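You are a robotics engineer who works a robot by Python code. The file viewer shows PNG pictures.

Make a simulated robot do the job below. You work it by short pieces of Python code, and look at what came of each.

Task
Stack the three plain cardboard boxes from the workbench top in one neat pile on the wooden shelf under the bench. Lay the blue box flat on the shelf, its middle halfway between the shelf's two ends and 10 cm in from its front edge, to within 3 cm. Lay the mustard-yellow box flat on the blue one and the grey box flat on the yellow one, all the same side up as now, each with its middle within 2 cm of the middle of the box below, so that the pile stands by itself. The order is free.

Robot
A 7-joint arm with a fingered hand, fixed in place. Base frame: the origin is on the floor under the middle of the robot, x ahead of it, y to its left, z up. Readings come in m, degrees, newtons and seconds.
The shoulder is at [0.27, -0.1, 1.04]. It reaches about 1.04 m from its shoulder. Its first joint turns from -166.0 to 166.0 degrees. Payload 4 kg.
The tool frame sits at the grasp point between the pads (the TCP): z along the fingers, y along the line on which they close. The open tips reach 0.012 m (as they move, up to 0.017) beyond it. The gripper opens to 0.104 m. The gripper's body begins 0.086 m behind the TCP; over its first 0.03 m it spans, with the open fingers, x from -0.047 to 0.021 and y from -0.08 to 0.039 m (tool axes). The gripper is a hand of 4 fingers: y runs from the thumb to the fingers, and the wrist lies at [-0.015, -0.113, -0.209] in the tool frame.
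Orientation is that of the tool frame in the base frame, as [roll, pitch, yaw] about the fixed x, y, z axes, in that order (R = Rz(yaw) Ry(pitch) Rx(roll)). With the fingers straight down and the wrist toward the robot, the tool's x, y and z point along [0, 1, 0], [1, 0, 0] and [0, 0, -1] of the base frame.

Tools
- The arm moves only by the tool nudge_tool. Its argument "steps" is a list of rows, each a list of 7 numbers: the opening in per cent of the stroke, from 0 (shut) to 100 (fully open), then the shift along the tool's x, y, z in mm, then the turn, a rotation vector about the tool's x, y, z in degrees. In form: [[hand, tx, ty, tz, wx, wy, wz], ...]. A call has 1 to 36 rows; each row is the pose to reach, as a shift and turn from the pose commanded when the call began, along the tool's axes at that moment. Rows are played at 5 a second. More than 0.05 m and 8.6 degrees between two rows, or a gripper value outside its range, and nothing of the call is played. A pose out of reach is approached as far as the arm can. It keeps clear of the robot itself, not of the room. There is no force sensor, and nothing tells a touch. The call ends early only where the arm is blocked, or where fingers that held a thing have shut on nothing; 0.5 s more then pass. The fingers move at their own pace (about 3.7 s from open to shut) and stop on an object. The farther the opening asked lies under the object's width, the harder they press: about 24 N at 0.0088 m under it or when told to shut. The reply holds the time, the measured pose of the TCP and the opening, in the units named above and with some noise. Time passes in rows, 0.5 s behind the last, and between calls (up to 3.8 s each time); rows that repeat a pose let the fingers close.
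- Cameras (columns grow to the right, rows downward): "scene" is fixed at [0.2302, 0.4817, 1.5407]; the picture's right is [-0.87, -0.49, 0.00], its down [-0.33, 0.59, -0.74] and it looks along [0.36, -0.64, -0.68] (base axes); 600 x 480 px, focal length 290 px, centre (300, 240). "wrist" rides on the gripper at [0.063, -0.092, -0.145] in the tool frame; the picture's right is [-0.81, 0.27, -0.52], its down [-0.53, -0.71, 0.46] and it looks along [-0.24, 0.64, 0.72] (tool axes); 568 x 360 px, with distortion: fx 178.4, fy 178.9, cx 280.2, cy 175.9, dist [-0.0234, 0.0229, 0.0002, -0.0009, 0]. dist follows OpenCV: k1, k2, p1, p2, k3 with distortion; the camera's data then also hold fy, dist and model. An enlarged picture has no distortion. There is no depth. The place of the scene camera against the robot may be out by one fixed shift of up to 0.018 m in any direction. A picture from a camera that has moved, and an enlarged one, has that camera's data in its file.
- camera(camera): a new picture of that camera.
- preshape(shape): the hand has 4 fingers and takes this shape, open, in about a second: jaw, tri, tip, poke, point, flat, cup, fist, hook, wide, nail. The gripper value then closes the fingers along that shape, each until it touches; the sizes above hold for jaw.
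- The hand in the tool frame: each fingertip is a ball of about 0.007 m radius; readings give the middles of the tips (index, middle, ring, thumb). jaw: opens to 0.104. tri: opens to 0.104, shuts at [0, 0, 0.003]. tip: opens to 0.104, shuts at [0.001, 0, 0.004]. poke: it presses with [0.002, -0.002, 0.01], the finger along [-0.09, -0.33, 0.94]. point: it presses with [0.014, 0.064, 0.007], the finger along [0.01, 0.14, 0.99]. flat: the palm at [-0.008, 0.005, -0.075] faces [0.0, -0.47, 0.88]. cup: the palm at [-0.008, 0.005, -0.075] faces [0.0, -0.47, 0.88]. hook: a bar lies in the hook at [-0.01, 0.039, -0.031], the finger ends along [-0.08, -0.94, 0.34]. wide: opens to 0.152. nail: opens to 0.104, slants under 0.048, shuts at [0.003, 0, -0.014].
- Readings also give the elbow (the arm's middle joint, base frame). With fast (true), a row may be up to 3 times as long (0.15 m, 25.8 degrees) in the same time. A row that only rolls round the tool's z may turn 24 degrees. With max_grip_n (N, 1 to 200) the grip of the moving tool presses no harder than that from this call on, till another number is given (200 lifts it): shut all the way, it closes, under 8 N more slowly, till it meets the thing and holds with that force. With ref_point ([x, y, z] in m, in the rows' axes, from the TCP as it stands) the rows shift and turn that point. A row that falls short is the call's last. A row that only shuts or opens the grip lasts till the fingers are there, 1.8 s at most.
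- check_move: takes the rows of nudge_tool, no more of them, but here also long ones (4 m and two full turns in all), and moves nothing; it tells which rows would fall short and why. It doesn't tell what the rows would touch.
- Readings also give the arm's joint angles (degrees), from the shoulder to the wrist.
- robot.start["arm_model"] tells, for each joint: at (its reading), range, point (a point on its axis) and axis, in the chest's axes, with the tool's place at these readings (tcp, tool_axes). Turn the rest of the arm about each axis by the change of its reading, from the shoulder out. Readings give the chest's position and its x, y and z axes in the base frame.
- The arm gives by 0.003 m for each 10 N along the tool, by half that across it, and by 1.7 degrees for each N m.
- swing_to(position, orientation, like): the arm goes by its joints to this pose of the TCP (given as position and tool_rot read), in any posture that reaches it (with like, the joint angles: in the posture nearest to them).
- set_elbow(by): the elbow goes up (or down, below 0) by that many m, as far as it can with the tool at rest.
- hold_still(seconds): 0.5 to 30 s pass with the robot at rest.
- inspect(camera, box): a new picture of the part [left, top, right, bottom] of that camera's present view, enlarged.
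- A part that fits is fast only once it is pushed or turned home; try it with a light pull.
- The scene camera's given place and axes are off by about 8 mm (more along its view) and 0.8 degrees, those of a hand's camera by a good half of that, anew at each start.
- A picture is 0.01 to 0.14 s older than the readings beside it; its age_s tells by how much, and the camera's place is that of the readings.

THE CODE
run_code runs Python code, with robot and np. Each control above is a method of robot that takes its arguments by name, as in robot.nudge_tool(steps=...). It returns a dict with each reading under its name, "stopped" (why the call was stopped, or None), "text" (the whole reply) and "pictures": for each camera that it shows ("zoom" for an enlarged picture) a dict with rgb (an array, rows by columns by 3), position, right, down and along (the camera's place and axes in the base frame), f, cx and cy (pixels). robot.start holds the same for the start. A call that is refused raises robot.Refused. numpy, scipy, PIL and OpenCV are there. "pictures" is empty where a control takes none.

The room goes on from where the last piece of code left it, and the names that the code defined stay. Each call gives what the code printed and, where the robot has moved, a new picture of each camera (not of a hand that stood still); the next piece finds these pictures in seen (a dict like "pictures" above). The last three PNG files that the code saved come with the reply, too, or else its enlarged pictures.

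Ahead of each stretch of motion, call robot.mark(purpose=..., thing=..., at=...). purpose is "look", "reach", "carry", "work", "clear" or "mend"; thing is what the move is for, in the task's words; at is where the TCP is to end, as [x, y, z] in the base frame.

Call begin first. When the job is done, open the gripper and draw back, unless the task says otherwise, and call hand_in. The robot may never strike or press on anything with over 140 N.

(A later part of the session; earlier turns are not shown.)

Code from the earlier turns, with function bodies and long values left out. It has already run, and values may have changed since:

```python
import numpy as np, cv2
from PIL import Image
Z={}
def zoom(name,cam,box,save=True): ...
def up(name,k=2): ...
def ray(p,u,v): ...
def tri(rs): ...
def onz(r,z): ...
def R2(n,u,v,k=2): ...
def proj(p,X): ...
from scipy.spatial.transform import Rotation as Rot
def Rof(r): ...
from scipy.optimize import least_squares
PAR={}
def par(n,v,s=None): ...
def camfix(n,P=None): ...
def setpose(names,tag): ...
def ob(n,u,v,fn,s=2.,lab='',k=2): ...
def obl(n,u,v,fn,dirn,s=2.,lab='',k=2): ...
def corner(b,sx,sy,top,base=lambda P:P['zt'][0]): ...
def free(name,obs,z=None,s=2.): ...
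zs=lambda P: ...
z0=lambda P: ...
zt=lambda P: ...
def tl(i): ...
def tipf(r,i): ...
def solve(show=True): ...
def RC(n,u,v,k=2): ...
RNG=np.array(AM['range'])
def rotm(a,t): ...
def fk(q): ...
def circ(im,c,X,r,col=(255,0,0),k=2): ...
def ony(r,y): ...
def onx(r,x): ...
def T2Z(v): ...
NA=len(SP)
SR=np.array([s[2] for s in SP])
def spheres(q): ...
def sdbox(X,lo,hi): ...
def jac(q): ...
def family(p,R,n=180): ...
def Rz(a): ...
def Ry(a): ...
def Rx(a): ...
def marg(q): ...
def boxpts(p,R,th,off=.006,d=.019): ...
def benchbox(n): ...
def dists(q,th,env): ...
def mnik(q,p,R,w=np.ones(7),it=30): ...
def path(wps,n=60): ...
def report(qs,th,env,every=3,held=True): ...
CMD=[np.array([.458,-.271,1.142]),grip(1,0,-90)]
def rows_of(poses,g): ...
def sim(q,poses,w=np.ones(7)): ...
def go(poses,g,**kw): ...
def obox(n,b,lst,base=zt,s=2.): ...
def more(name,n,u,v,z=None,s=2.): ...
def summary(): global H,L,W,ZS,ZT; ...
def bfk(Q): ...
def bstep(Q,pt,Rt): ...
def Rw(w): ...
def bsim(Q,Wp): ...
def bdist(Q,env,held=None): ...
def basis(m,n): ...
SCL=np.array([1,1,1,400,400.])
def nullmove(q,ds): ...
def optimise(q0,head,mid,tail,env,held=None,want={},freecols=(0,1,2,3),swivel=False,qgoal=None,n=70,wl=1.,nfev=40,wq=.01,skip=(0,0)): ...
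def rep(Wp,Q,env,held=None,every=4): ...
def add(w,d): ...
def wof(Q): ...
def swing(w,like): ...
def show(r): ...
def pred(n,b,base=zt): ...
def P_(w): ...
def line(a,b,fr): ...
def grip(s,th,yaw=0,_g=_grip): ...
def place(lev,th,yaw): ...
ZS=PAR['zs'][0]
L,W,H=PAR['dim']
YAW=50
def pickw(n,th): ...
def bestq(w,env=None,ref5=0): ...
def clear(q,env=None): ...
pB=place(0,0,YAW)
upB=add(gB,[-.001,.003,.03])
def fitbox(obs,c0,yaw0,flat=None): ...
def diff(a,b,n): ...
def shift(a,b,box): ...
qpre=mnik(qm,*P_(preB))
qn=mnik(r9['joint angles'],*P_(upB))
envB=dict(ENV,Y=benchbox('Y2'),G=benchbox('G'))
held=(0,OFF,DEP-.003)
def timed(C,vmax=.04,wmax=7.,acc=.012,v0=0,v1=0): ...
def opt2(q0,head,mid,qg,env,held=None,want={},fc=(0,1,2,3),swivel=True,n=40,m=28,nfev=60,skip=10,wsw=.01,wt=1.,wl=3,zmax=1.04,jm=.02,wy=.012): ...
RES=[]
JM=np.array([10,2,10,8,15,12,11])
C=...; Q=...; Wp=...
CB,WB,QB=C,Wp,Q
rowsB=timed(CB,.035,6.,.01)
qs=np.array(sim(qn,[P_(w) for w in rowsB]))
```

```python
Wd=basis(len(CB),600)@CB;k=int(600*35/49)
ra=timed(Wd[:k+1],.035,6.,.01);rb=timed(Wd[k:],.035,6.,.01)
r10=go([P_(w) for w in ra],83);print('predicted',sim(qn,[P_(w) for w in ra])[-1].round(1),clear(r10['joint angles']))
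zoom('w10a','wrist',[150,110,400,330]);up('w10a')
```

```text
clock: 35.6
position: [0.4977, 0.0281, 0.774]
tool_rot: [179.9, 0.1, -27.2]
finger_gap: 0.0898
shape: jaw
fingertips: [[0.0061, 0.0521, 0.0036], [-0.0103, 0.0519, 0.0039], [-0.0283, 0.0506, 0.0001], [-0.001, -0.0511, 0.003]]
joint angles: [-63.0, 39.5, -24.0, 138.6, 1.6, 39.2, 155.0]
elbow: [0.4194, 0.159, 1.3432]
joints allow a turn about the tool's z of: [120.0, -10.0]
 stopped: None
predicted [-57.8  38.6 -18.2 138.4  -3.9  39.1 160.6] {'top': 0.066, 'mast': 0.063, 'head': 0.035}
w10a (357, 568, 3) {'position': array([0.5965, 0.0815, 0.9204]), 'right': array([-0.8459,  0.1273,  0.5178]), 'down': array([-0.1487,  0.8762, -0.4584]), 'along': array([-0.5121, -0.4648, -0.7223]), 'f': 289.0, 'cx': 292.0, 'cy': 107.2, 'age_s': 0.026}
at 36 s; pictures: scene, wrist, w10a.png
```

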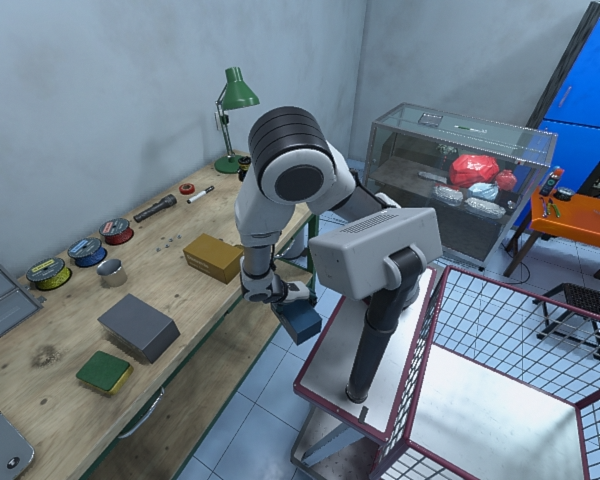

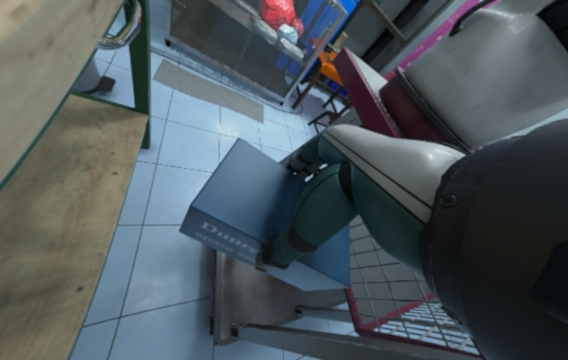

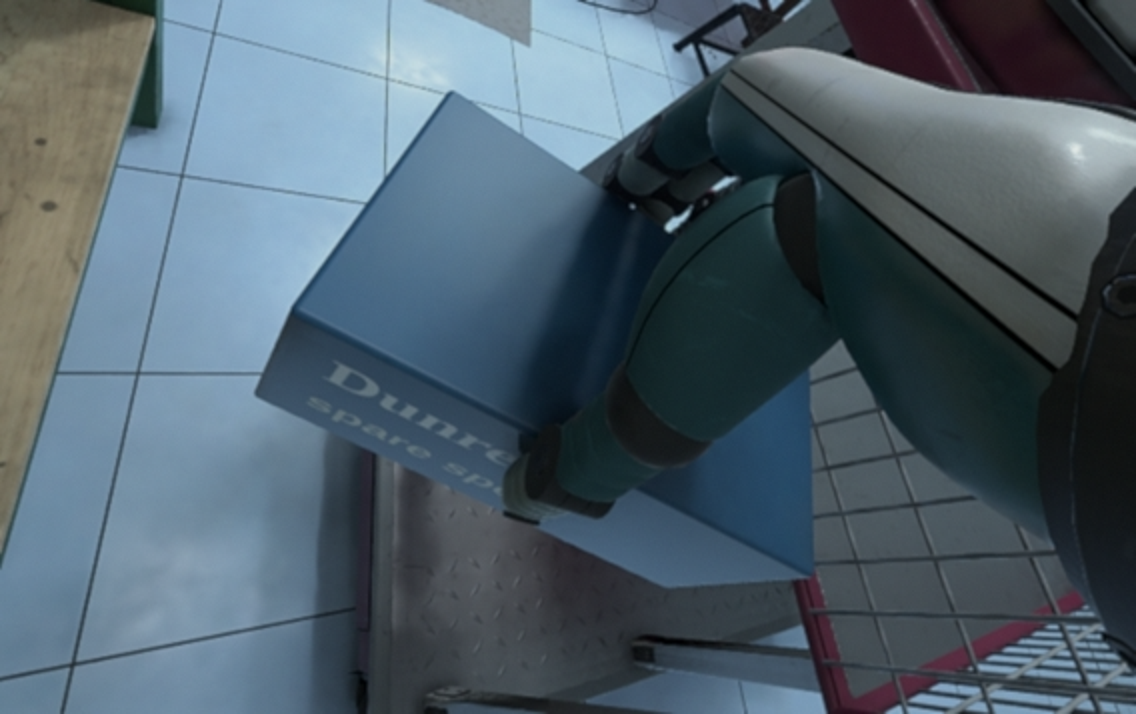

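```python
def sim2(q,w0,ws,m,k,frac=True,sub=2):
    q=np.array(q,float);out=[];M=(RNG[:,1]-RNG[:,0])*m/344 if frac else np.full(7,m)
    for w in ws:
        for j in range(1,sub+1):
            p,R=P_(w0+(w-w0)*j/sub);q=mnik(q,p,R)
            g=-np.maximum(q-(RNG[:,1]-M),0)+np.maximum(RNG[:,0]+M-q,0)
            nv=np.linalg.svd(jac(q)[2])[2][-1];a=(nv[g!=0]**2).sum()
            if a>1e-9: q=mnik(q+nv*(nv@g)/a*(1-np.exp(-k*a)),p,R)
        w0=w;out.append(q)
    return np.array(out)
for m,k in [(17.2,1),(17.2,3),(20,.2),(23,.1),(28.6,.06),(34.4,.04),(51,.018)]:
    print(m,k,sim2(qn,upB,ra,m,k)[-1].round(1))
w10=ra[-1];q10=mnik(r10['joint angles'],*P_(w10))
for q in (qpre,mnik(qpre,*P_(pB))): print('null',np.linalg.svd(jac(q)[2])[2][-1].round(2))
JM=np.array([10,2,10,7,15,12,18])
C,Wp,Q=opt2(q10,[w10,add(w10,[-.005,-.004,-.03])],[[.49,0,.68,-22,0],[.5,-.03,.58,-8,0],[.52,-.05,.5,5,0]],qpre,envB,held,dict(head=.05,mast=.05),swivel=False,skip=0,n=20,m=22,jm=.04)
rep(wof(Q),Q,envB,held,2)
```

```text
17.2 1 [-62.7  39.8 -23.8 138.4   1.5  39.  154.8]
17.2 3 [-64.5  40.3 -25.9 138.4   3.6  39.  152.5]
20 0.2 [-61.7  39.5 -22.7 138.4   0.3  39.  156. ]
23 0.1 [-61.   39.3 -21.9 138.4  -0.5  39.  156.9]
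28.6 0.06 [-61.   39.3 -21.9 138.4  -0.4  39.  156.8]
34.4 0.04 [-60.9  39.3 -21.8 138.4  -0.5  39.  156.9]
51 0.018 [-60.7  39.2 -21.6 138.4  -0.7  39.  157.1]
null [ 0.11 -0.07  0.18  0.   -0.78  0.03  0.59]
null [ 0.12 -0.08  0.22 -0.   -0.79  0.03  0.55]
cost 0.2717 length 0.682
max tilt 1.9903437755282374
0 [0.499 0.029 0.774] [-27.  -0.  -0.] [-63.  40. -24. 138.   2.  39. 155.] [0.42 0.16 1.34] arm 0.036 head | hand 0.044 plat
2 [0.493 0.024 0.752] [-27.  -0.   0.] [-62.  43. -22. 139.   3.  35. 154.] [0.43 0.17 1.32] arm 0.039 head | hand 0.058 plat
4 [0.481 0.016 0.724] [-27.  -0.   0.] [-61.  48. -20. 140.   4.  30. 154.] [0.45 0.19 1.3 ] arm 0.042 top | hand 0.056 plat
6 [0.47  0.006 0.692] [-25.  -0.   0.] [-60.  53. -18. 141.   5.  23. 154.] [0.46 0.21 1.27] arm 0.048 top | hand 0.054 col
8 [ 0.461 -0.006  0.66 ] [-23.   0.  -0.] [-59.  59. -16. 141.   5.  17. 154.] [0.47 0.22 1.23] arm 0.051 head | hand 0.045 col
10 [ 0.459 -0.017  0.627] [-19.   0.  -0.] [-60.  65. -16. 140.   4.  11. 153.] [0.48 0.24 1.19] arm 0.056 head | hand 0.045 col
12 [ 0.466 -0.029  0.596] [-13.   0.  -0.] [-61.  71. -17. 138.   2.   6. 151.] [0.48 0.26 1.14] arm 0.054 plat | hand 0.053 col
14 [ 0.479 -0.038  0.567] [-6.  0. -0.] [-63.  77. -18. 136.   0.   1. 149.] [0.47 0.27 1.1 ] arm 0.058 plat | hand 0.070 col
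16 [ 0.496 -0.045  0.539] [ 2.  0. -0.] [-66.  82. -20. 133.  -2.  -3. 147.] [0.46 0.28 1.06] arm 0.062 mast | hand 0.089 col
18 [ 0.512 -0.049  0.513] [ 9.  0. -0.] [-68.  88. -22. 130.  -4.  -7. 145.] [0.44 0.29 1.02] arm 0.050 mast | hand 0.101 col
20 [ 0.534 -0.041  0.488] [14.  0.  0.] [-69.  91. -24. 125.  -4.  -7. 143.] [0.44 0.29 1.  ] arm 0.047 mast | hand 0.121 col
22 [ 0.564 -0.025  0.465] [17.  0.  1.] [-68.  93. -25. 120.  -5.  -5. 141.] [0.44 0.28 0.98] arm 0.052 mast | hand 0.149 col
24 [ 0.593 -0.01   0.444] [20.  0.  1.] [-67.  95. -26. 114.  -6.  -3. 138.] [0.45 0.28 0.97] arm 0.057 mast | hand 0.135 shelf
26 [0.622 0.005 0.424] [24.  0.  2.] [-65.  97. -27. 108.  -6.  -1. 136.] [0.46 0.27 0.96] arm 0.062 plat | hand 0.114 shelf
28 [0.651 0.021 0.407] [27.  0.  2.] [-64.  99. -28. 102.  -7.   1. 133.] [0.47 0.26 0.94] arm 0.057 plat | hand 0.096 shelf
30 [0.679 0.036 0.392] [30.  1.  2.] [-63. 100. -29.  96.  -8.   3. 131.] [0.47 0.26 0.93] arm 0.054 plat | hand 0.081 shelf
32 [0.706 0.051 0.378] [34.  1.  2.] [-62. 102. -30.  90.  -8.   5. 129.] [0.48 0.25 0.92] arm 0.049 top | hand 0.067 shelf
34 [0.731 0.067 0.366] [37.  1.  2.] [-61. 104. -31.  85.  -9.   7. 126.] [0.49 0.24 0.9 ] arm 0.041 top | hand 0.054 shelf
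36 [0.755 0.083 0.355] [41.  1.  1.] [-59. 106. -32.  79.  -9.   9. 124.] [0.49 0.23 0.89] arm 0.035 top | hand 0.044 shelf
38 [0.777 0.098 0.346] [44.  0.  1.] [-58. 108. -34.  73. -10.  10. 121.] [0.5  0.22 0.88] arm 0.031 top | hand 0.035 shelf
40 [0.797 0.114 0.338] [48.  0.  0.] [-57. 110. -35.  67. -11.  12. 119.] [0.5  0.21 0.87] arm 0.029 top | hand 0.027 shelf
41 [0.806 0.123 0.334] [50. -0. -0.] [-56. 111. -35.  64. -11.  13. 118.] [0.5  0.21 0.86] arm 0.029 top | hand 0.024 shelf
min arm {'top': 0.029, 'drawer': 0.032, 'plat': 0.041, 'mast': 0.044, 'head': 0.036, 'Y': 0.055} hand {'shelf': 0.024, 'plat': 0.044, 'col': 0.044}
at 36 s; pictures: none, as the robot has not moved
```

```python
CB2=C;rb=timed(C,.035,6.,.01)
print(robot.check_move(steps=rows_of([P_(w) for w in rb],83))['text'])
r11=go([P_(w) for w in rb],83)
for m,k in [(17.2,0),(17.2,1),(23,.2),(34.4,.07),(51,.035)]: print(m,k,sim2(q10,w10,rb,m,k)[-1].round(1))
print(clear(r11['joint angles']))
```

```text
every row is in reach
fingertips at the last pose, as now bent (base frame): [[0.537, -0.098, 0.496], [0.52, -0.102, 0.496], [0.504, -0.105, 0.5], [0.508, 0.001, 0.497]]
clock: 38.9
position: [0.5205, -0.0492, 0.5]
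tool_rot: [-179.8, 0.0, 12.8]
finger_gap: 0.0881
shape: jaw
fingertips: [[0.0061, 0.0521, 0.0036], [-0.011, 0.0508, 0.0051], [-0.0283, 0.0506, 0.0001], [-0.0002, -0.0491, 0.0028]]
joint angles: [-68.5, 89.4, -22.4, 128.8, 3.8, -8.7, 135.9]
elbow: [0.4418, 0.2884, 1.0056]
joints allow a turn about the tool's z of: [210.0, -10.0]
 stopped: None
17.2 0 [-69.7  90.1 -23.1 128.4  -4.2  -8.3 144.4]
17.2 1 [-69.7  90.1 -23.1 128.4  -4.2  -8.3 144.4]
23 0.2 [-69.2  89.9 -22.9 128.4  -0.7  -8.3 140.7]
34.4 0.07 [-68.8  89.7 -22.6 128.4   2.7  -8.3 137. ]
51 0.035 [-68.3  89.5 -22.3 128.4   6.2  -8.3 133.3]
{'plat': 0.05, 'mast': 0.049}
at 39 s; pictures: scene, wrist
```

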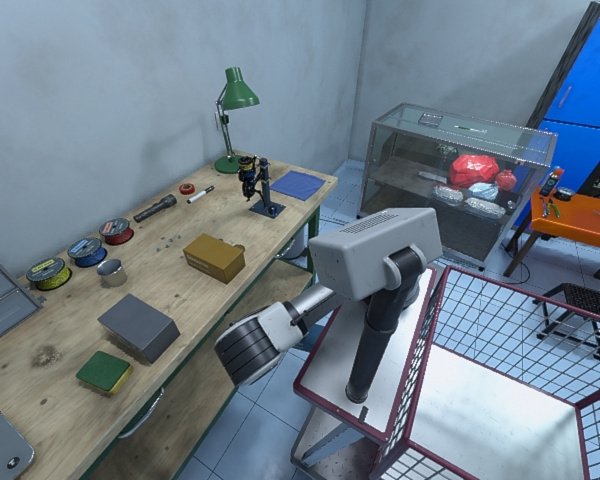

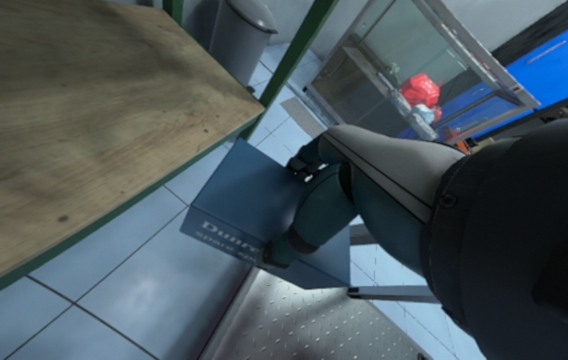

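```python
zoom('w11a','wrist',[20,70,300,310]);up('w11a');setpose(['w11a'],'11');setpose(['w10a'],'10')
zoom('s11','scene',[180,255,360,399],False)
im=np.array(Image.fromarray(Z['s11']['rgb']).resize((1200,960),Image.BICUBIC));c=camfix('s11')
for X,rr in list(zip(spheres(r11['joint angles'])[:NA],SR))[6:14]: circ(im,c,X,rr)
Image.fromarray(im).save('o.png')
def predk(n):
    c=camfix(n)
    print({k:(proj(c,np.r_[PAR[k],ZS])*2).round(0).tolist() for k in ['shc','shl']+['k%d'%i for i in range(1,10)]},[(i,(proj(c,tl(i)(PAR))*2).round(0).tolist()) for i in range(-1,5)])
predk('w11a');predk('w10a')
```

```text
w11a (357, 568, 3) {'position': array([0.5599, 0.0529, 0.6464]), 'right': array([-0.7296, -0.4491,  0.5157]), 'down': array([-0.6772,  0.5796, -0.4534]), 'along': array([-0.0953, -0.68  , -0.727 ]), 'f': 264.9, 'cx': 453.9, 'cy': 157.6, 'age_s': 0.032}
s11 (480, 600, 3) {'position': array([0.2302, 0.4817, 1.5407]), 'right': array([-0.8734, -0.4869,  0.    ]), 'down': array([-0.3297,  0.5914, -0.7359]), 'along': array([ 0.3583, -0.6427, -0.6771]), 'f': 966.7, 'cx': 400.0, 'cy': -50.0, 'age_s': 0.05}
{'shc': [865.0, 116.0], 'shl': [2382.0, -861.0], 'k1': [687.0, 183.0], 'k2': [721.0, 138.0], 'k3': [563.0, 125.0], 'k4': [276.0, 443.0], 'k5': [-14399.0, 5093.0], 'k6': [12839.0, -5599.0], 'k7': [5042.0, -1401.0], 'k8': [4054.0, -1189.0], 'k9': [-2639.0, 1335.0]} [(-1, [882.0, 188.0]), (0, [789.0, 269.0]), (1, [634.0, 405.0]), (2, [316.0, 683.0]), (3, [-695.0, 1569.0]), (4, [22391.0, -18640.0])]
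{'shc': [157.0, 20.0], 'shl': [-1464.0, 5553.0], 'k1': [52.0, 208.0], 'k2': [43.0, 143.0], 'k3': [-110.0, 234.0], 'k4': [-46.0, 572.0], 'k5': [-980.0, 1844.0], 'k6': [-732.0, 2033.0], 'k7': [-1738.0, 3326.0], 'k8': [-1732.0, 3678.0], 'k9': [-633.0, 1350.0]} [(-1, [215.0, 33.0]), (0, [184.0, 176.0]), (1, [140.0, 374.0]), (2, [75.0, 665.0]), (3, [-30.0, 1136.0]), (4, [-228.0, 2031.0])]
at 39 s; pictures: w11a.png, o.png
```

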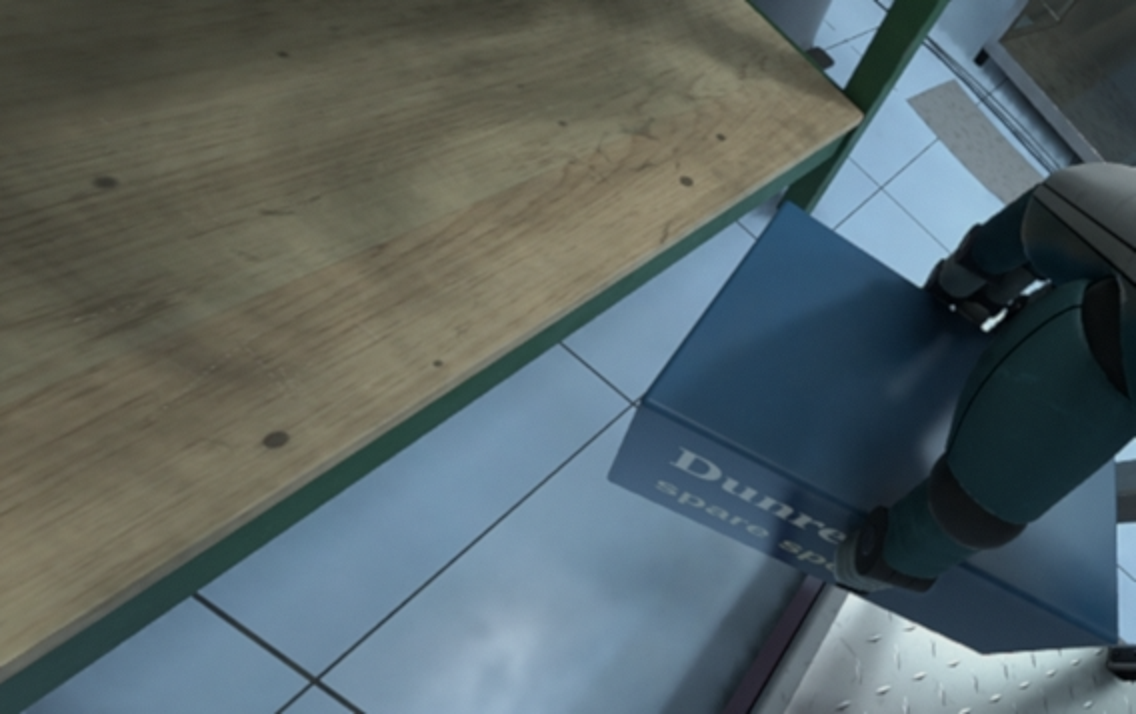

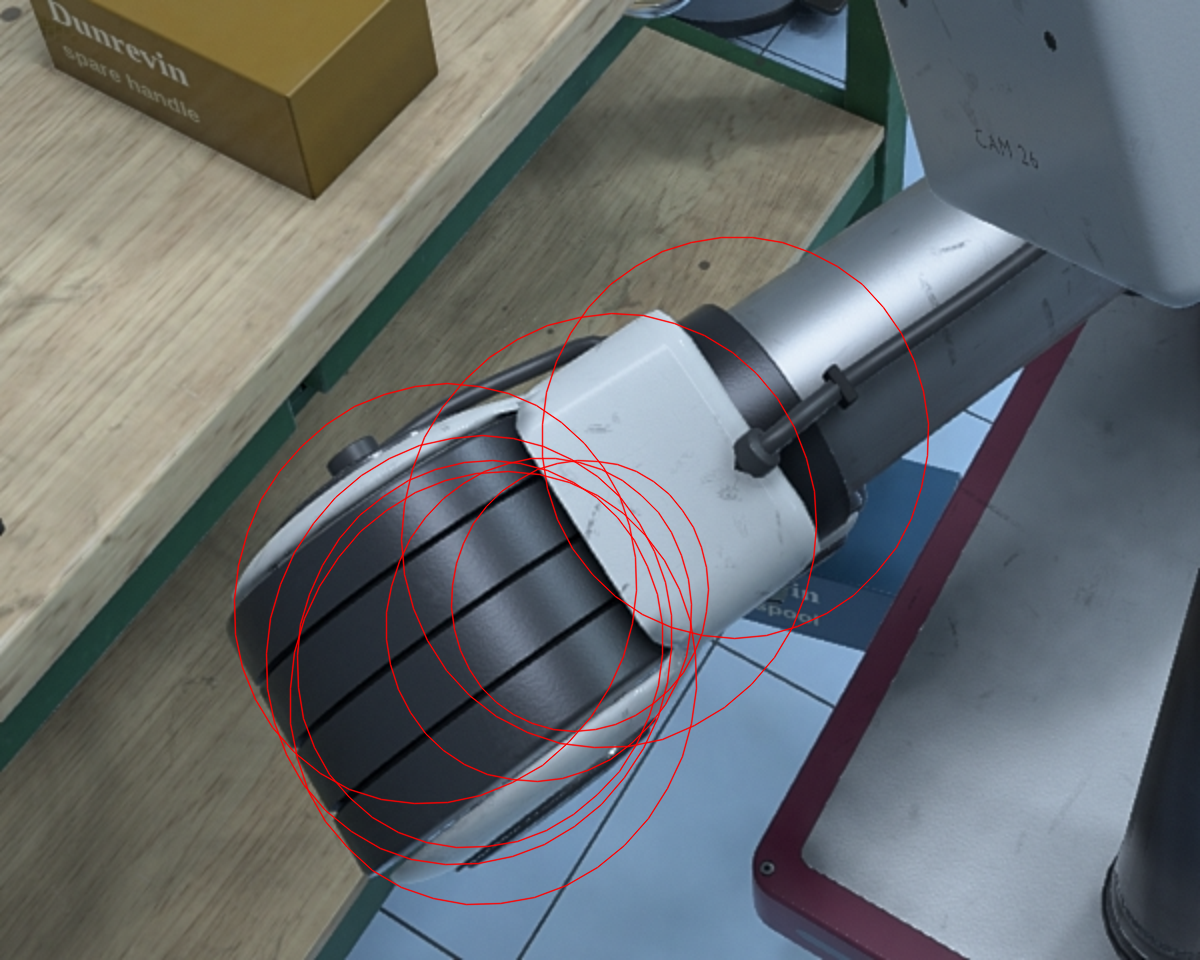

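```python
for nm,u,v in [('shc',863,115),('k1',686,181),('k2',720,137),('k3',562,123),('k4',275,440)]: more(nm,'w11a',u,v,zs)
for i,u,v in [(-1,881,187),(1,634,404),(2,315,681)]: ob('w11a',u,v,tl(i),lab='t')
for nm,u,v in [('shc',155,18),('k1',50,206),('k2',40,142)]: more(nm,'w10a',u,v,zs)
for i,u,v in [(-1,214,32),(0,182,176),(1,138,373),(2,74,664)]: ob('w10a',u,v,tl(i),lab='t')
free('k10',[('w11a',106,182),('sd',430,644)],zs);free('k11',[('w11a',438,363),('sd',839,783)],zs)
sd=solve();summary()
TGT=np.array([.802,.119])
pB=place(0,0,YAW);pB[:3]+=Rz(YAW)@[0,.002,.002];preB=add(pB,[0,0,.028])
qpre=mnik(nullmove(qpre,[-5])[0],*P_(preB));print(qpre,clear(qpre),clear(mnik(qpre,*P_(pB))))
qn=np.array(r11['joint angles']);Qs=qn+(qpre-qn)*np.linspace(0,1,21)[:,None];rep(wof(Qs),Qs,envB,held,4)
```

```text
cost 37.51503012267317 186
s_p [0.0024 0.007  0.0156] [0.0014 0.0011 0.0012]
s_r [ 0.0069  0.0021 -0.0037] [0.001  0.0016 0.0012]
w_p [-0.0039  0.002  -0.0005] [0.0006 0.0006 0.0007]
w_r [0.0076 0.0138 0.0068] [0.0016 0.0014 0.0015]
dim [0.1583 0.0889 0.0681] [0.0003 0.0002 0.0002]
zt [0.8511] [0.0007]
zs [0.2466] [0.0015]
Y [0.7597 0.0594 0.0001] [0.0005 0.0004 0.0023]
B [0.7598 0.1995 0.0002] [0.0005 0.0004 0.0024]
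G [ 0.76    0.3296 -0.0016] [0.0006 0.0005 0.0024]
shc [ 0.7067 -0.5354] [0.0019 0.0022]
shl [0.7073 0.7726] [0.0028 0.0039]
dr1 [0.7039 0.1076 0.6908] [0.001  0.0007 0.0015]
dr2 [0.7042 0.1307 0.6908] [0.0009 0.0007 0.0014]
e_0 [ 0.0004  0.0002  0.0004  0.0011 -0.0012  0.0003] [0.0008 0.0007 0.0006 0.0013 0.0013 0.0013]
e_1 [-0.0011  0.0004 -0.0001  0.0002 -0.0002 -0.0006] [0.0008 0.0006 0.0006 0.0014 0.0014 0.0014]
e_2 [ 0.      0.     -0.0001  0.0004 -0.0006 -0.0001] [0.0006 0.0006 0.0006 0.0016 0.0017 0.0017]
e_3 [ 0.0004 -0.0007 -0.0001 -0.0008  0.0003  0.0002] [0.0006 0.0007 0.0006 0.002  0.0018 0.0017]
e_4 [-0.0001 -0.0008 -0.0001 -0.0006 -0.0002  0.    ] [0.0007 0.0008 0.0006 0.0019 0.0018 0.0017]
e_5 [-0.  0. -0. -0. -0. -0.] [0.0008 0.0008 0.0008 0.0021 0.0021 0.0021]
e_6 [-0.  0. -0. -0. -0. -0.] [0.0008 0.0008 0.0008 0.0021 0.0021 0.0021]
e_7 [ 0. -0.  0.  0.  0.  0.] [0.0008 0.0008 0.0008 0.0021 0.0021 0.0021]
e_11 [-0.0002  0.0002 -0.      0.0003  0.0005 -0.    ] [0.0008 0.0007 0.0007 0.0016 0.0017 0.0016]
e_10 [-0.      0.     -0.      0.0003  0.0001 -0.0004] [0.0008 0.0008 0.0008 0.0015 0.0016 0.0017]
target [0.807  0.1186]
[-57.1838 110.8495 -36.0267  64.3603  -6.993   13.3787 114.801 ] {'top': 0.033, 'drawer': 0.034, 'plat': 0.037} {'top': 0.044, 'drawer': 0.048, 'plat': 0.026}
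0 [ 0.519 -0.049  0.502] [13.  0.  0.] [-68.  89. -22. 129.   4.  -9. 136.] [0.44 0.29 1.01] arm 0.049 mast | hand 0.106 col
4 [ 0.584 -0.015  0.451] [19.  0.  2.] [-66.  94. -25. 116.   2.  -4. 132.] [0.46 0.28 0.98] arm 0.059 mast | hand 0.145 shelf
8 [0.648 0.018 0.411] [26.  1.  2.] [-64.  98. -28. 103.  -1.   0. 127.] [0.47 0.26 0.95] arm 0.061 plat | hand 0.099 shelf
12 [0.708 0.053 0.379] [34.  1.  2.] [-62. 102. -31.  90.  -3.   5. 123.] [0.48 0.25 0.92] arm 0.047 top | hand 0.067 shelf
16 [0.761 0.088 0.354] [42.  1.  1.] [-59. 107. -33.  77.  -5.   9. 119.] [0.49 0.23 0.89] arm 0.035 top | hand 0.042 shelf
20 [0.804 0.125 0.336] [50.  0. -0.] [-57. 111. -36.  64.  -7.  13. 115.] [0.5  0.21 0.86] arm 0.033 top | hand 0.026 shelf
min arm {'top': 0.032, 'drawer': 0.034, 'plat': 0.037, 'mast': 0.049} hand {'shelf': 0.026}
at 39 s; pictures: none, as the robot has not moved
```

```python
robot.mark(purpose='carry',thing='blue box',at=[float(x) for x in pB[:3]])
r12=swing(preB,qpre);print(clear(r12['joint angles']))
zoom('w12a','wrist',[150,110,400,330]);up('w12a')
zoom('w12b','wrist',[0,0,568,360]);up('w12b');setpose(['w12a','w12b'],'12')
zoom('s12','scene',[170,270,330,398]);up('s12');predk('w12b')
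```

```text
clock: 41.2
position: [0.8044, 0.1246, 0.3356]
tool_rot: [-180.0, 0.2, 50.0]
finger_gap: 0.0881
shape: jaw
fingertips: [[0.0061, 0.0521, 0.0036], [-0.0112, 0.0514, 0.0041], [-0.0273, 0.0501, -0.0001], [-0.0002, -0.0491, 0.0028]]
joint angles: [-57.4, 110.5, -36.0, 65.0, -6.7, 13.2, 114.3]
elbow: [0.4945, 0.2148, 0.86]
 stopped: None
like [-57.2 110.8 -36.   64.4  -7.   13.4 114.8] cmd [0.8043 0.1249 0.3358]
{'top': 0.032, 'drawer': 0.033, 'plat': 0.038}
w12a (357, 568, 3) {'position': array([0.7742, 0.2314, 0.4822]), 'right': array([-0.3065, -0.7971,  0.5203]), 'down': array([-0.8909,  0.0477, -0.4517]), 'along': array([ 0.3352, -0.6019, -0.7248]), 'f': 289.0, 'cx': 292.0, 'cy': 107.2, 'age_s': 0.027}
w12b (357, 568, 3) {'position': array([0.7742, 0.2314, 0.4822]), 'right': array([-0.3065, -0.7971,  0.5203]), 'down': array([-0.8909,  0.0477, -0.4517]), 'along': array([ 0.3352, -0.6019, -0.7248]), 'f': 177.5, 'cx': 280.5, 'cy': 174.8, 'age_s': 0.027}
s12 (480, 600, 3) {'position': array([0.2302, 0.4817, 1.5407]), 'right': array([-0.8734, -0.4869,  0.    ]), 'down': array([-0.3297,  0.5914, -0.7359]), 'along': array([ 0.3583, -0.6427, -0.6771]), 'f': 1087.5, 'cx': 487.5, 'cy': -112.5, 'age_s': 0.044}
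{'shc': [852.0, 424.0], 'shl': [1566.0, -17.0], 'k1': [775.0, 434.0], 'k2': [788.0, 409.0], 'k3': [724.0, 371.0], 'k4': [613.0, 532.0], 'k5': [-451.0, 488.0], 'k6': [-3765.0, 1852.0], 'k7': [-20404.0, 2791.0], 'k8': [6131.0, -579.0], 'k9': [31.0, 494.0]} [(-1, [782.0, 454.0]), (0, [723.0, 488.0]), (1, [625.0, 543.0]), (2, [427.0, 654.0]), (3, [-168.0, 990.0]), (4, [141509.0, -78873.0])]
at 41 s; pictures: scene, wrist, w12a.png, w12b.png, s12.png
```

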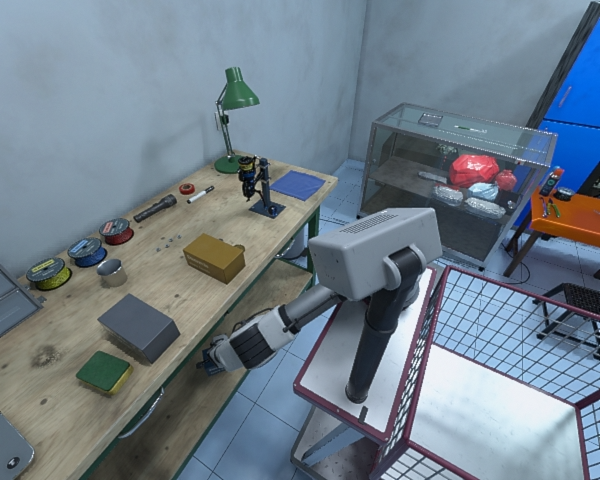

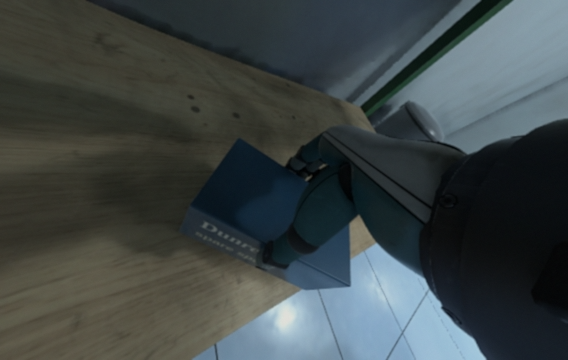

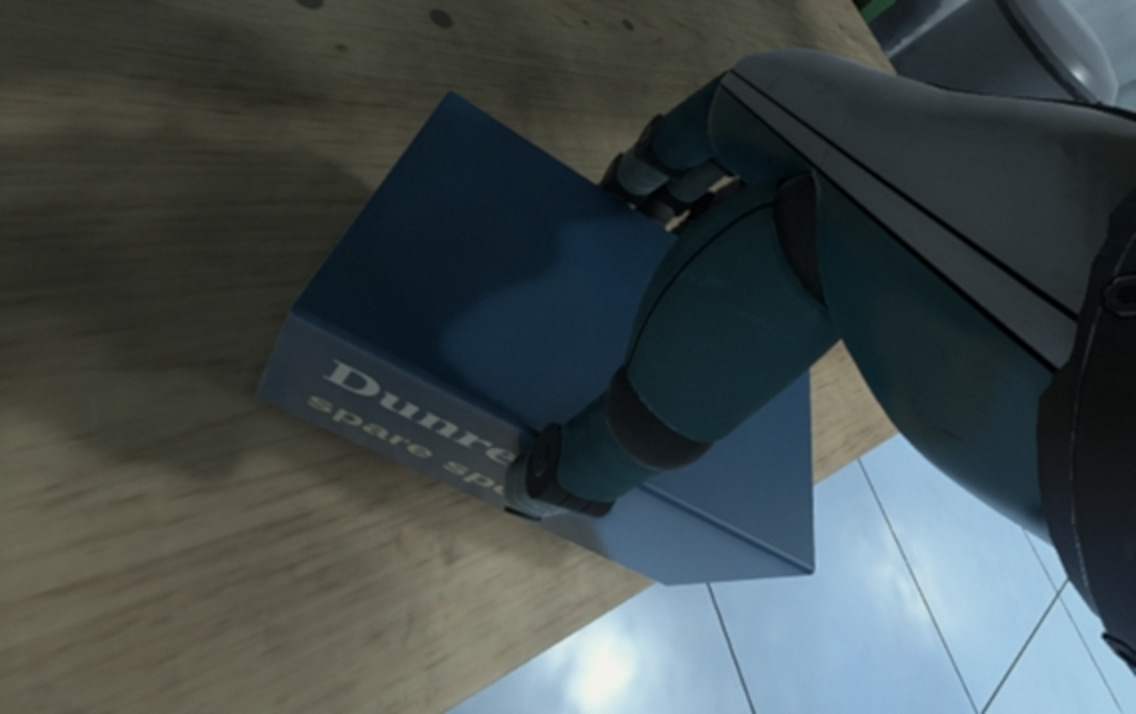

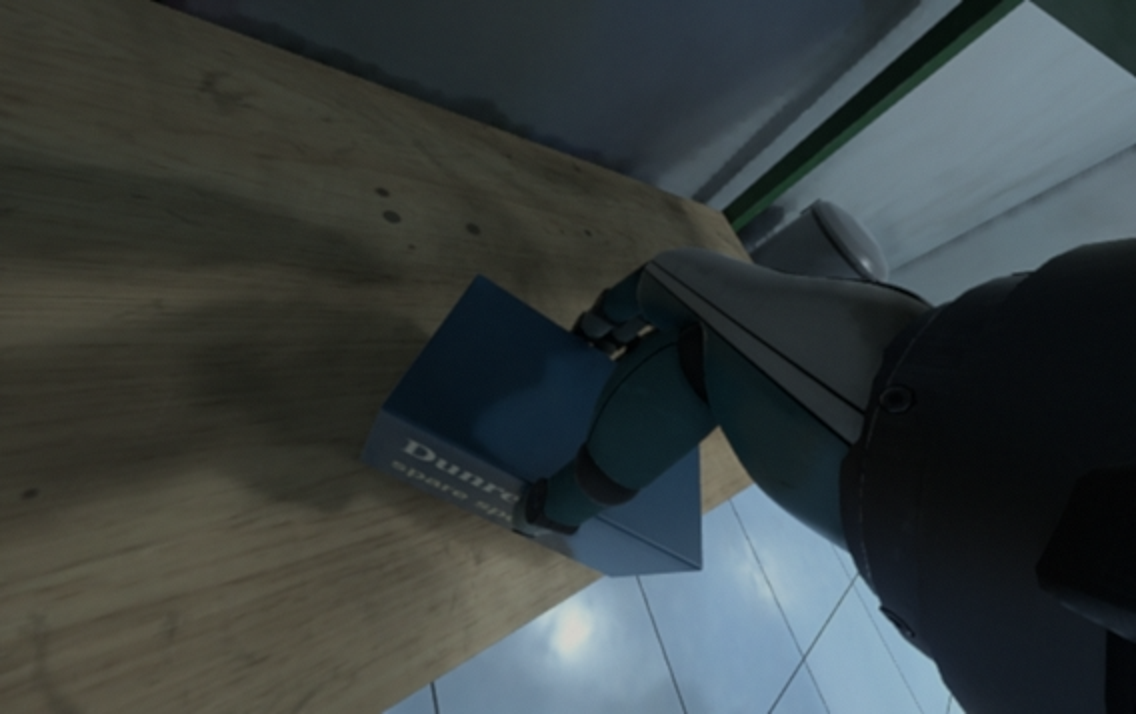

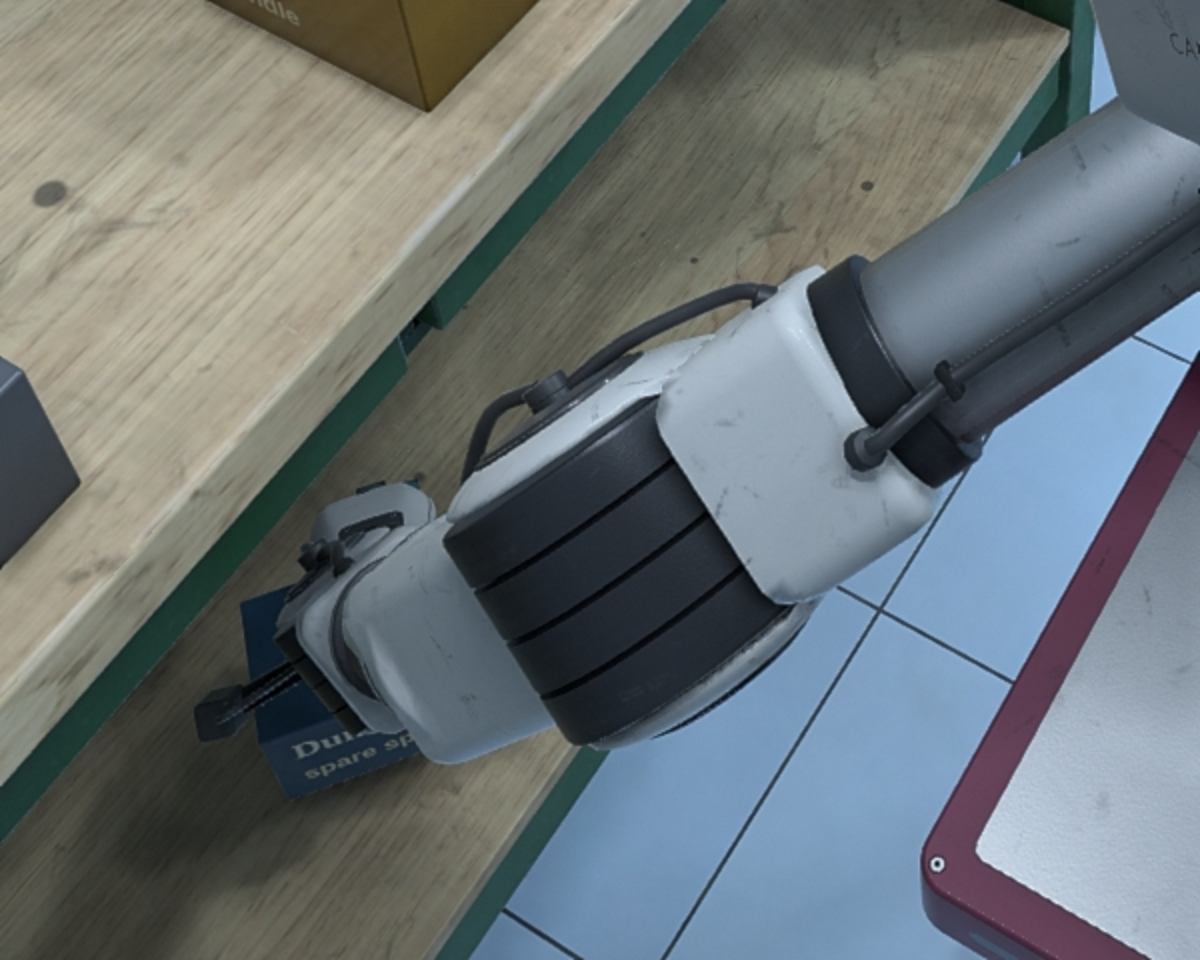

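```python
more('k9','w12b',30,493,zs)
par('xe',[.705,0])
edge=lambda P:np.array([P['xe'][0],.119,P['zs'][0]]);ed=lambda P:np.array([P['xe'][1],1,0])
for n,u,v in [('w12a',655,582),('w12a',445,713),('w12a',898,434),('sd',757,955),('sd',1198,320),('sl',877,955),('w11a',0,663)]: obl(n,u,v,edge,ed,lab='edge',s=2.5)
sd=solve();ZS=PAR['zs'][0];print(ZS,sd['zs'],PAR['xe'],PAR['e_12'],(PAR['shc']+PAR['shl'])/2)
xb=fitbox([('w12a',[(1,-1,1,449,91),(1,1,1,292,312),(1,1,0,256,397),(-1,1,1,815,574),(-1,1,0,667,585)])],[.8,.12,.31],50)
xb=fitbox([('w12a',[(1,-1,1,449,91),(1,1,1,292,312),(1,1,0,256,397),(-1,1,1,815,574),(-1,1,0,667,585)]),('s12',[(1,-1,1,240,602),(1,1,1,259,742),(1,1,0,290,799)])],[.8,.12,.31],50)
print('gap',xb[2]-H/2-ZS)
```

```text
cost 38.50206027104398 194
0.24662374679298257 [0.0013] [0.7075 0.0004] [-0.0001 -0.0001 -0.0001 -0.0002  0.0002  0.    ] [0.7071 0.1187]
box [ 0.8003  0.1189  0.3108 50.4967  1.7027  1.9594] rms 0.8
box [ 0.8003  0.1189  0.3109 50.4622  1.6514  2.0238] rms 1.14
gap 0.030203219172145773
at 41 s; pictures: none, as the robot has not moved
```

```python
def settle(xb,goal,yaw,fr):
    p0,R0=CMD;Rb=Rz(xb[3])@Ry(xb[4])@Rx(xb[5]);rv=Rot.from_matrix(Rz(yaw)@Rb.T).as_rotvec();out=[]
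    for fz,fo in fr:
        dR=Rot.from_rotvec(rv*fo).as_matrix();c=xb[:3]+(np.array(goal)-xb[:3])*[fo,fo,fz]
        out.append((c+dR@(p0-xb[:3]),dR@R0))
    return out
ps=settle(xb,[.803,.1187,ZS+H/2-.0005],50,[(.15,.25),(.4,.6),(.65,.9),(.85,1),(.96,1),(1,1)])
qs=sim(r12['joint angles'],ps);print(qs[-1].round(1),clear(qs[-1]))
t=robot.check_move(steps=rows_of(ps,83))['text'];print(t);assert t.startswith('every')
r13=go(ps,83)
zoom('w13a','wrist',[150,110,400,330]);up('w13a')
```

```text
[-58.  117.  -39.5  57.3  -4.7  15.8 119. ] {'top': 0.062, 'drawer': 0.062, 'plat': 0.01}
every row is in reach
fingertips at the last pose, as now bent (base frame): [[0.85, 0.096, 0.303], [0.838, 0.083, 0.303], [0.827, 0.071, 0.306], [0.769, 0.156, 0.301]]
clock: 42.9
position: [0.8056, 0.1247, 0.3071]
tool_rot: [178.1, -1.6, 49.7]
finger_gap: 0.0881
shape: jaw
fingertips: [[0.0061, 0.0521, 0.0036], [-0.0112, 0.0514, 0.0041], [-0.0277, 0.0507, -0.0006], [0.0009, -0.0499, 0.003]]
joint angles: [-58.4, 116.6, -39.5, 58.5, -4.3, 15.1, 118.6]
elbow: [0.4794, 0.1985, 0.823]
joints allow a turn about the tool's z of: [30.0, 0.0]
 stopped: None
w13a (357, 568, 3) {'position': array([0.7692, 0.2294, 0.4497]), 'right': array([-0.336 , -0.7957,  0.504 ]), 'down': array([-0.8682,  0.0543, -0.4932]), 'along': array([ 0.365 , -0.6033, -0.7091]), 'f': 289.0, 'cx': 292.0, 'cy': 107.2, 'age_s': 0.039}
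at 43 s; pictures: scene, wrist, w13a.png
```

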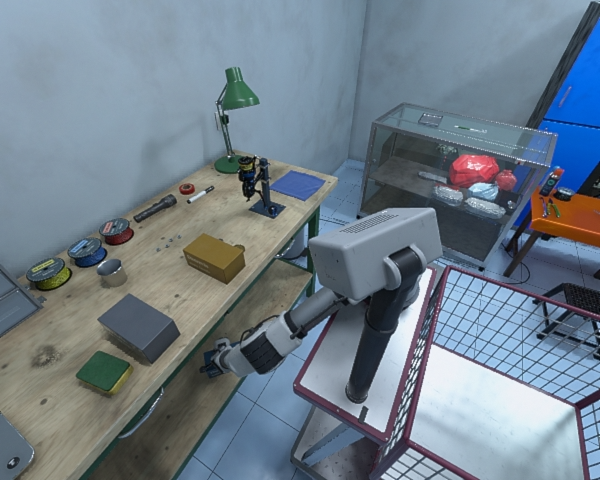

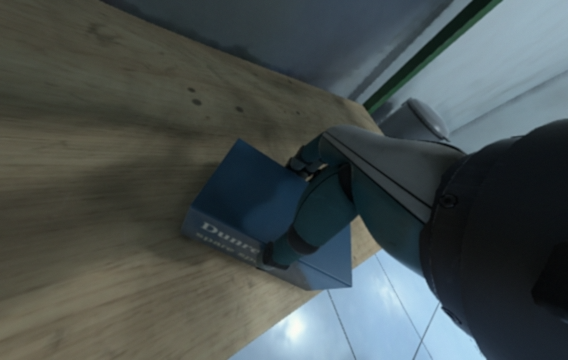

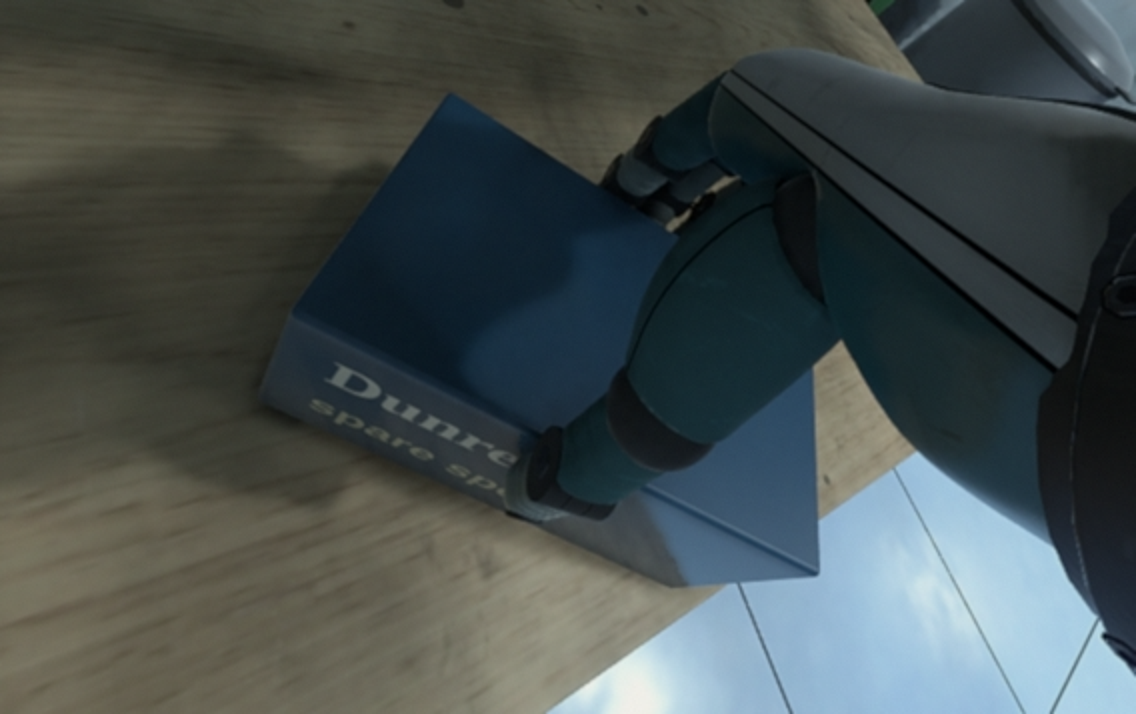

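```python
def blend(a,b,fr):
    rv=Rot.from_matrix(b[1]@a[1].T).as_rotvec();return [(a[0]+(b[0]-a[0])*f,Rot.from_rotvec(rv*f).as_matrix()@a[1]) for f in fr]
offB=add(preB,[-.001,0,.005])
ps=[tuple(CMD)]+blend(tuple(CMD),P_(offB),[.15,.45,.8,1])
qs=sim(r13['joint angles'],ps);print(qs[-1].round(1),clear(qs[-1]));assert min(clear(qs[-1]).values())>.02
robot.mark(purpose='clear',thing='blue box',at=[float(x) for x in offB[:3]])
r14=go(ps,100)
zoom('w14a','wrist',[150,110,400,330]);up('w14a');setpose(['w14a'],'14')
zoom('s14','scene',[180,330,260,394]);up('s14')
```

```text
[-57.6 110.2 -36.1  65.6  -6.1  12.9 114. ] {'top': 0.031, 'drawer': 0.032, 'plat': 0.039}
clock: 46.1
position: [0.8048, 0.1256, 0.3414]
tool_rot: [-180.0, 0.0, 49.9]
finger_gap: 0.0959
shape: jaw
fingertips: [[0.0057, 0.0578, 0.0031], [-0.0112, 0.0586, 0.0042], [-0.0276, 0.0599, 0.0004], [0.0008, -0.0597, 0.0008]]
joint angles: [-57.7, 109.9, -36.1, 66.0, -5.7, 12.7, 113.7]
elbow: [0.4994, 0.2147, 0.8661]
joints allow a turn about the tool's z of: [50.0, -20.0]
 stopped: None
w14a (357, 568, 3) {'position': array([0.7741, 0.2314, 0.488 ]), 'right': array([-0.3116, -0.798 ,  0.5159]), 'down': array([-0.8894,  0.0539, -0.4538]), 'along': array([ 0.3343, -0.6003, -0.7266]), 'f': 289.0, 'cx': 292.0, 'cy': 107.2, 'age_s': 0.045}
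s14 (480, 600, 3) {'position': array([0.2302, 0.4817, 1.5407]), 'right': array([-0.8734, -0.4869,  0.    ]), 'down': array([-0.3297,  0.5914, -0.7359]), 'along': array([ 0.3583, -0.6427, -0.6771]), 'f': 2175.0, 'cx': 900.0, 'cy': -675.0, 'age_s': 0.033}
at 47 s; pictures: scene, wrist, w14a.png, s14.png
```

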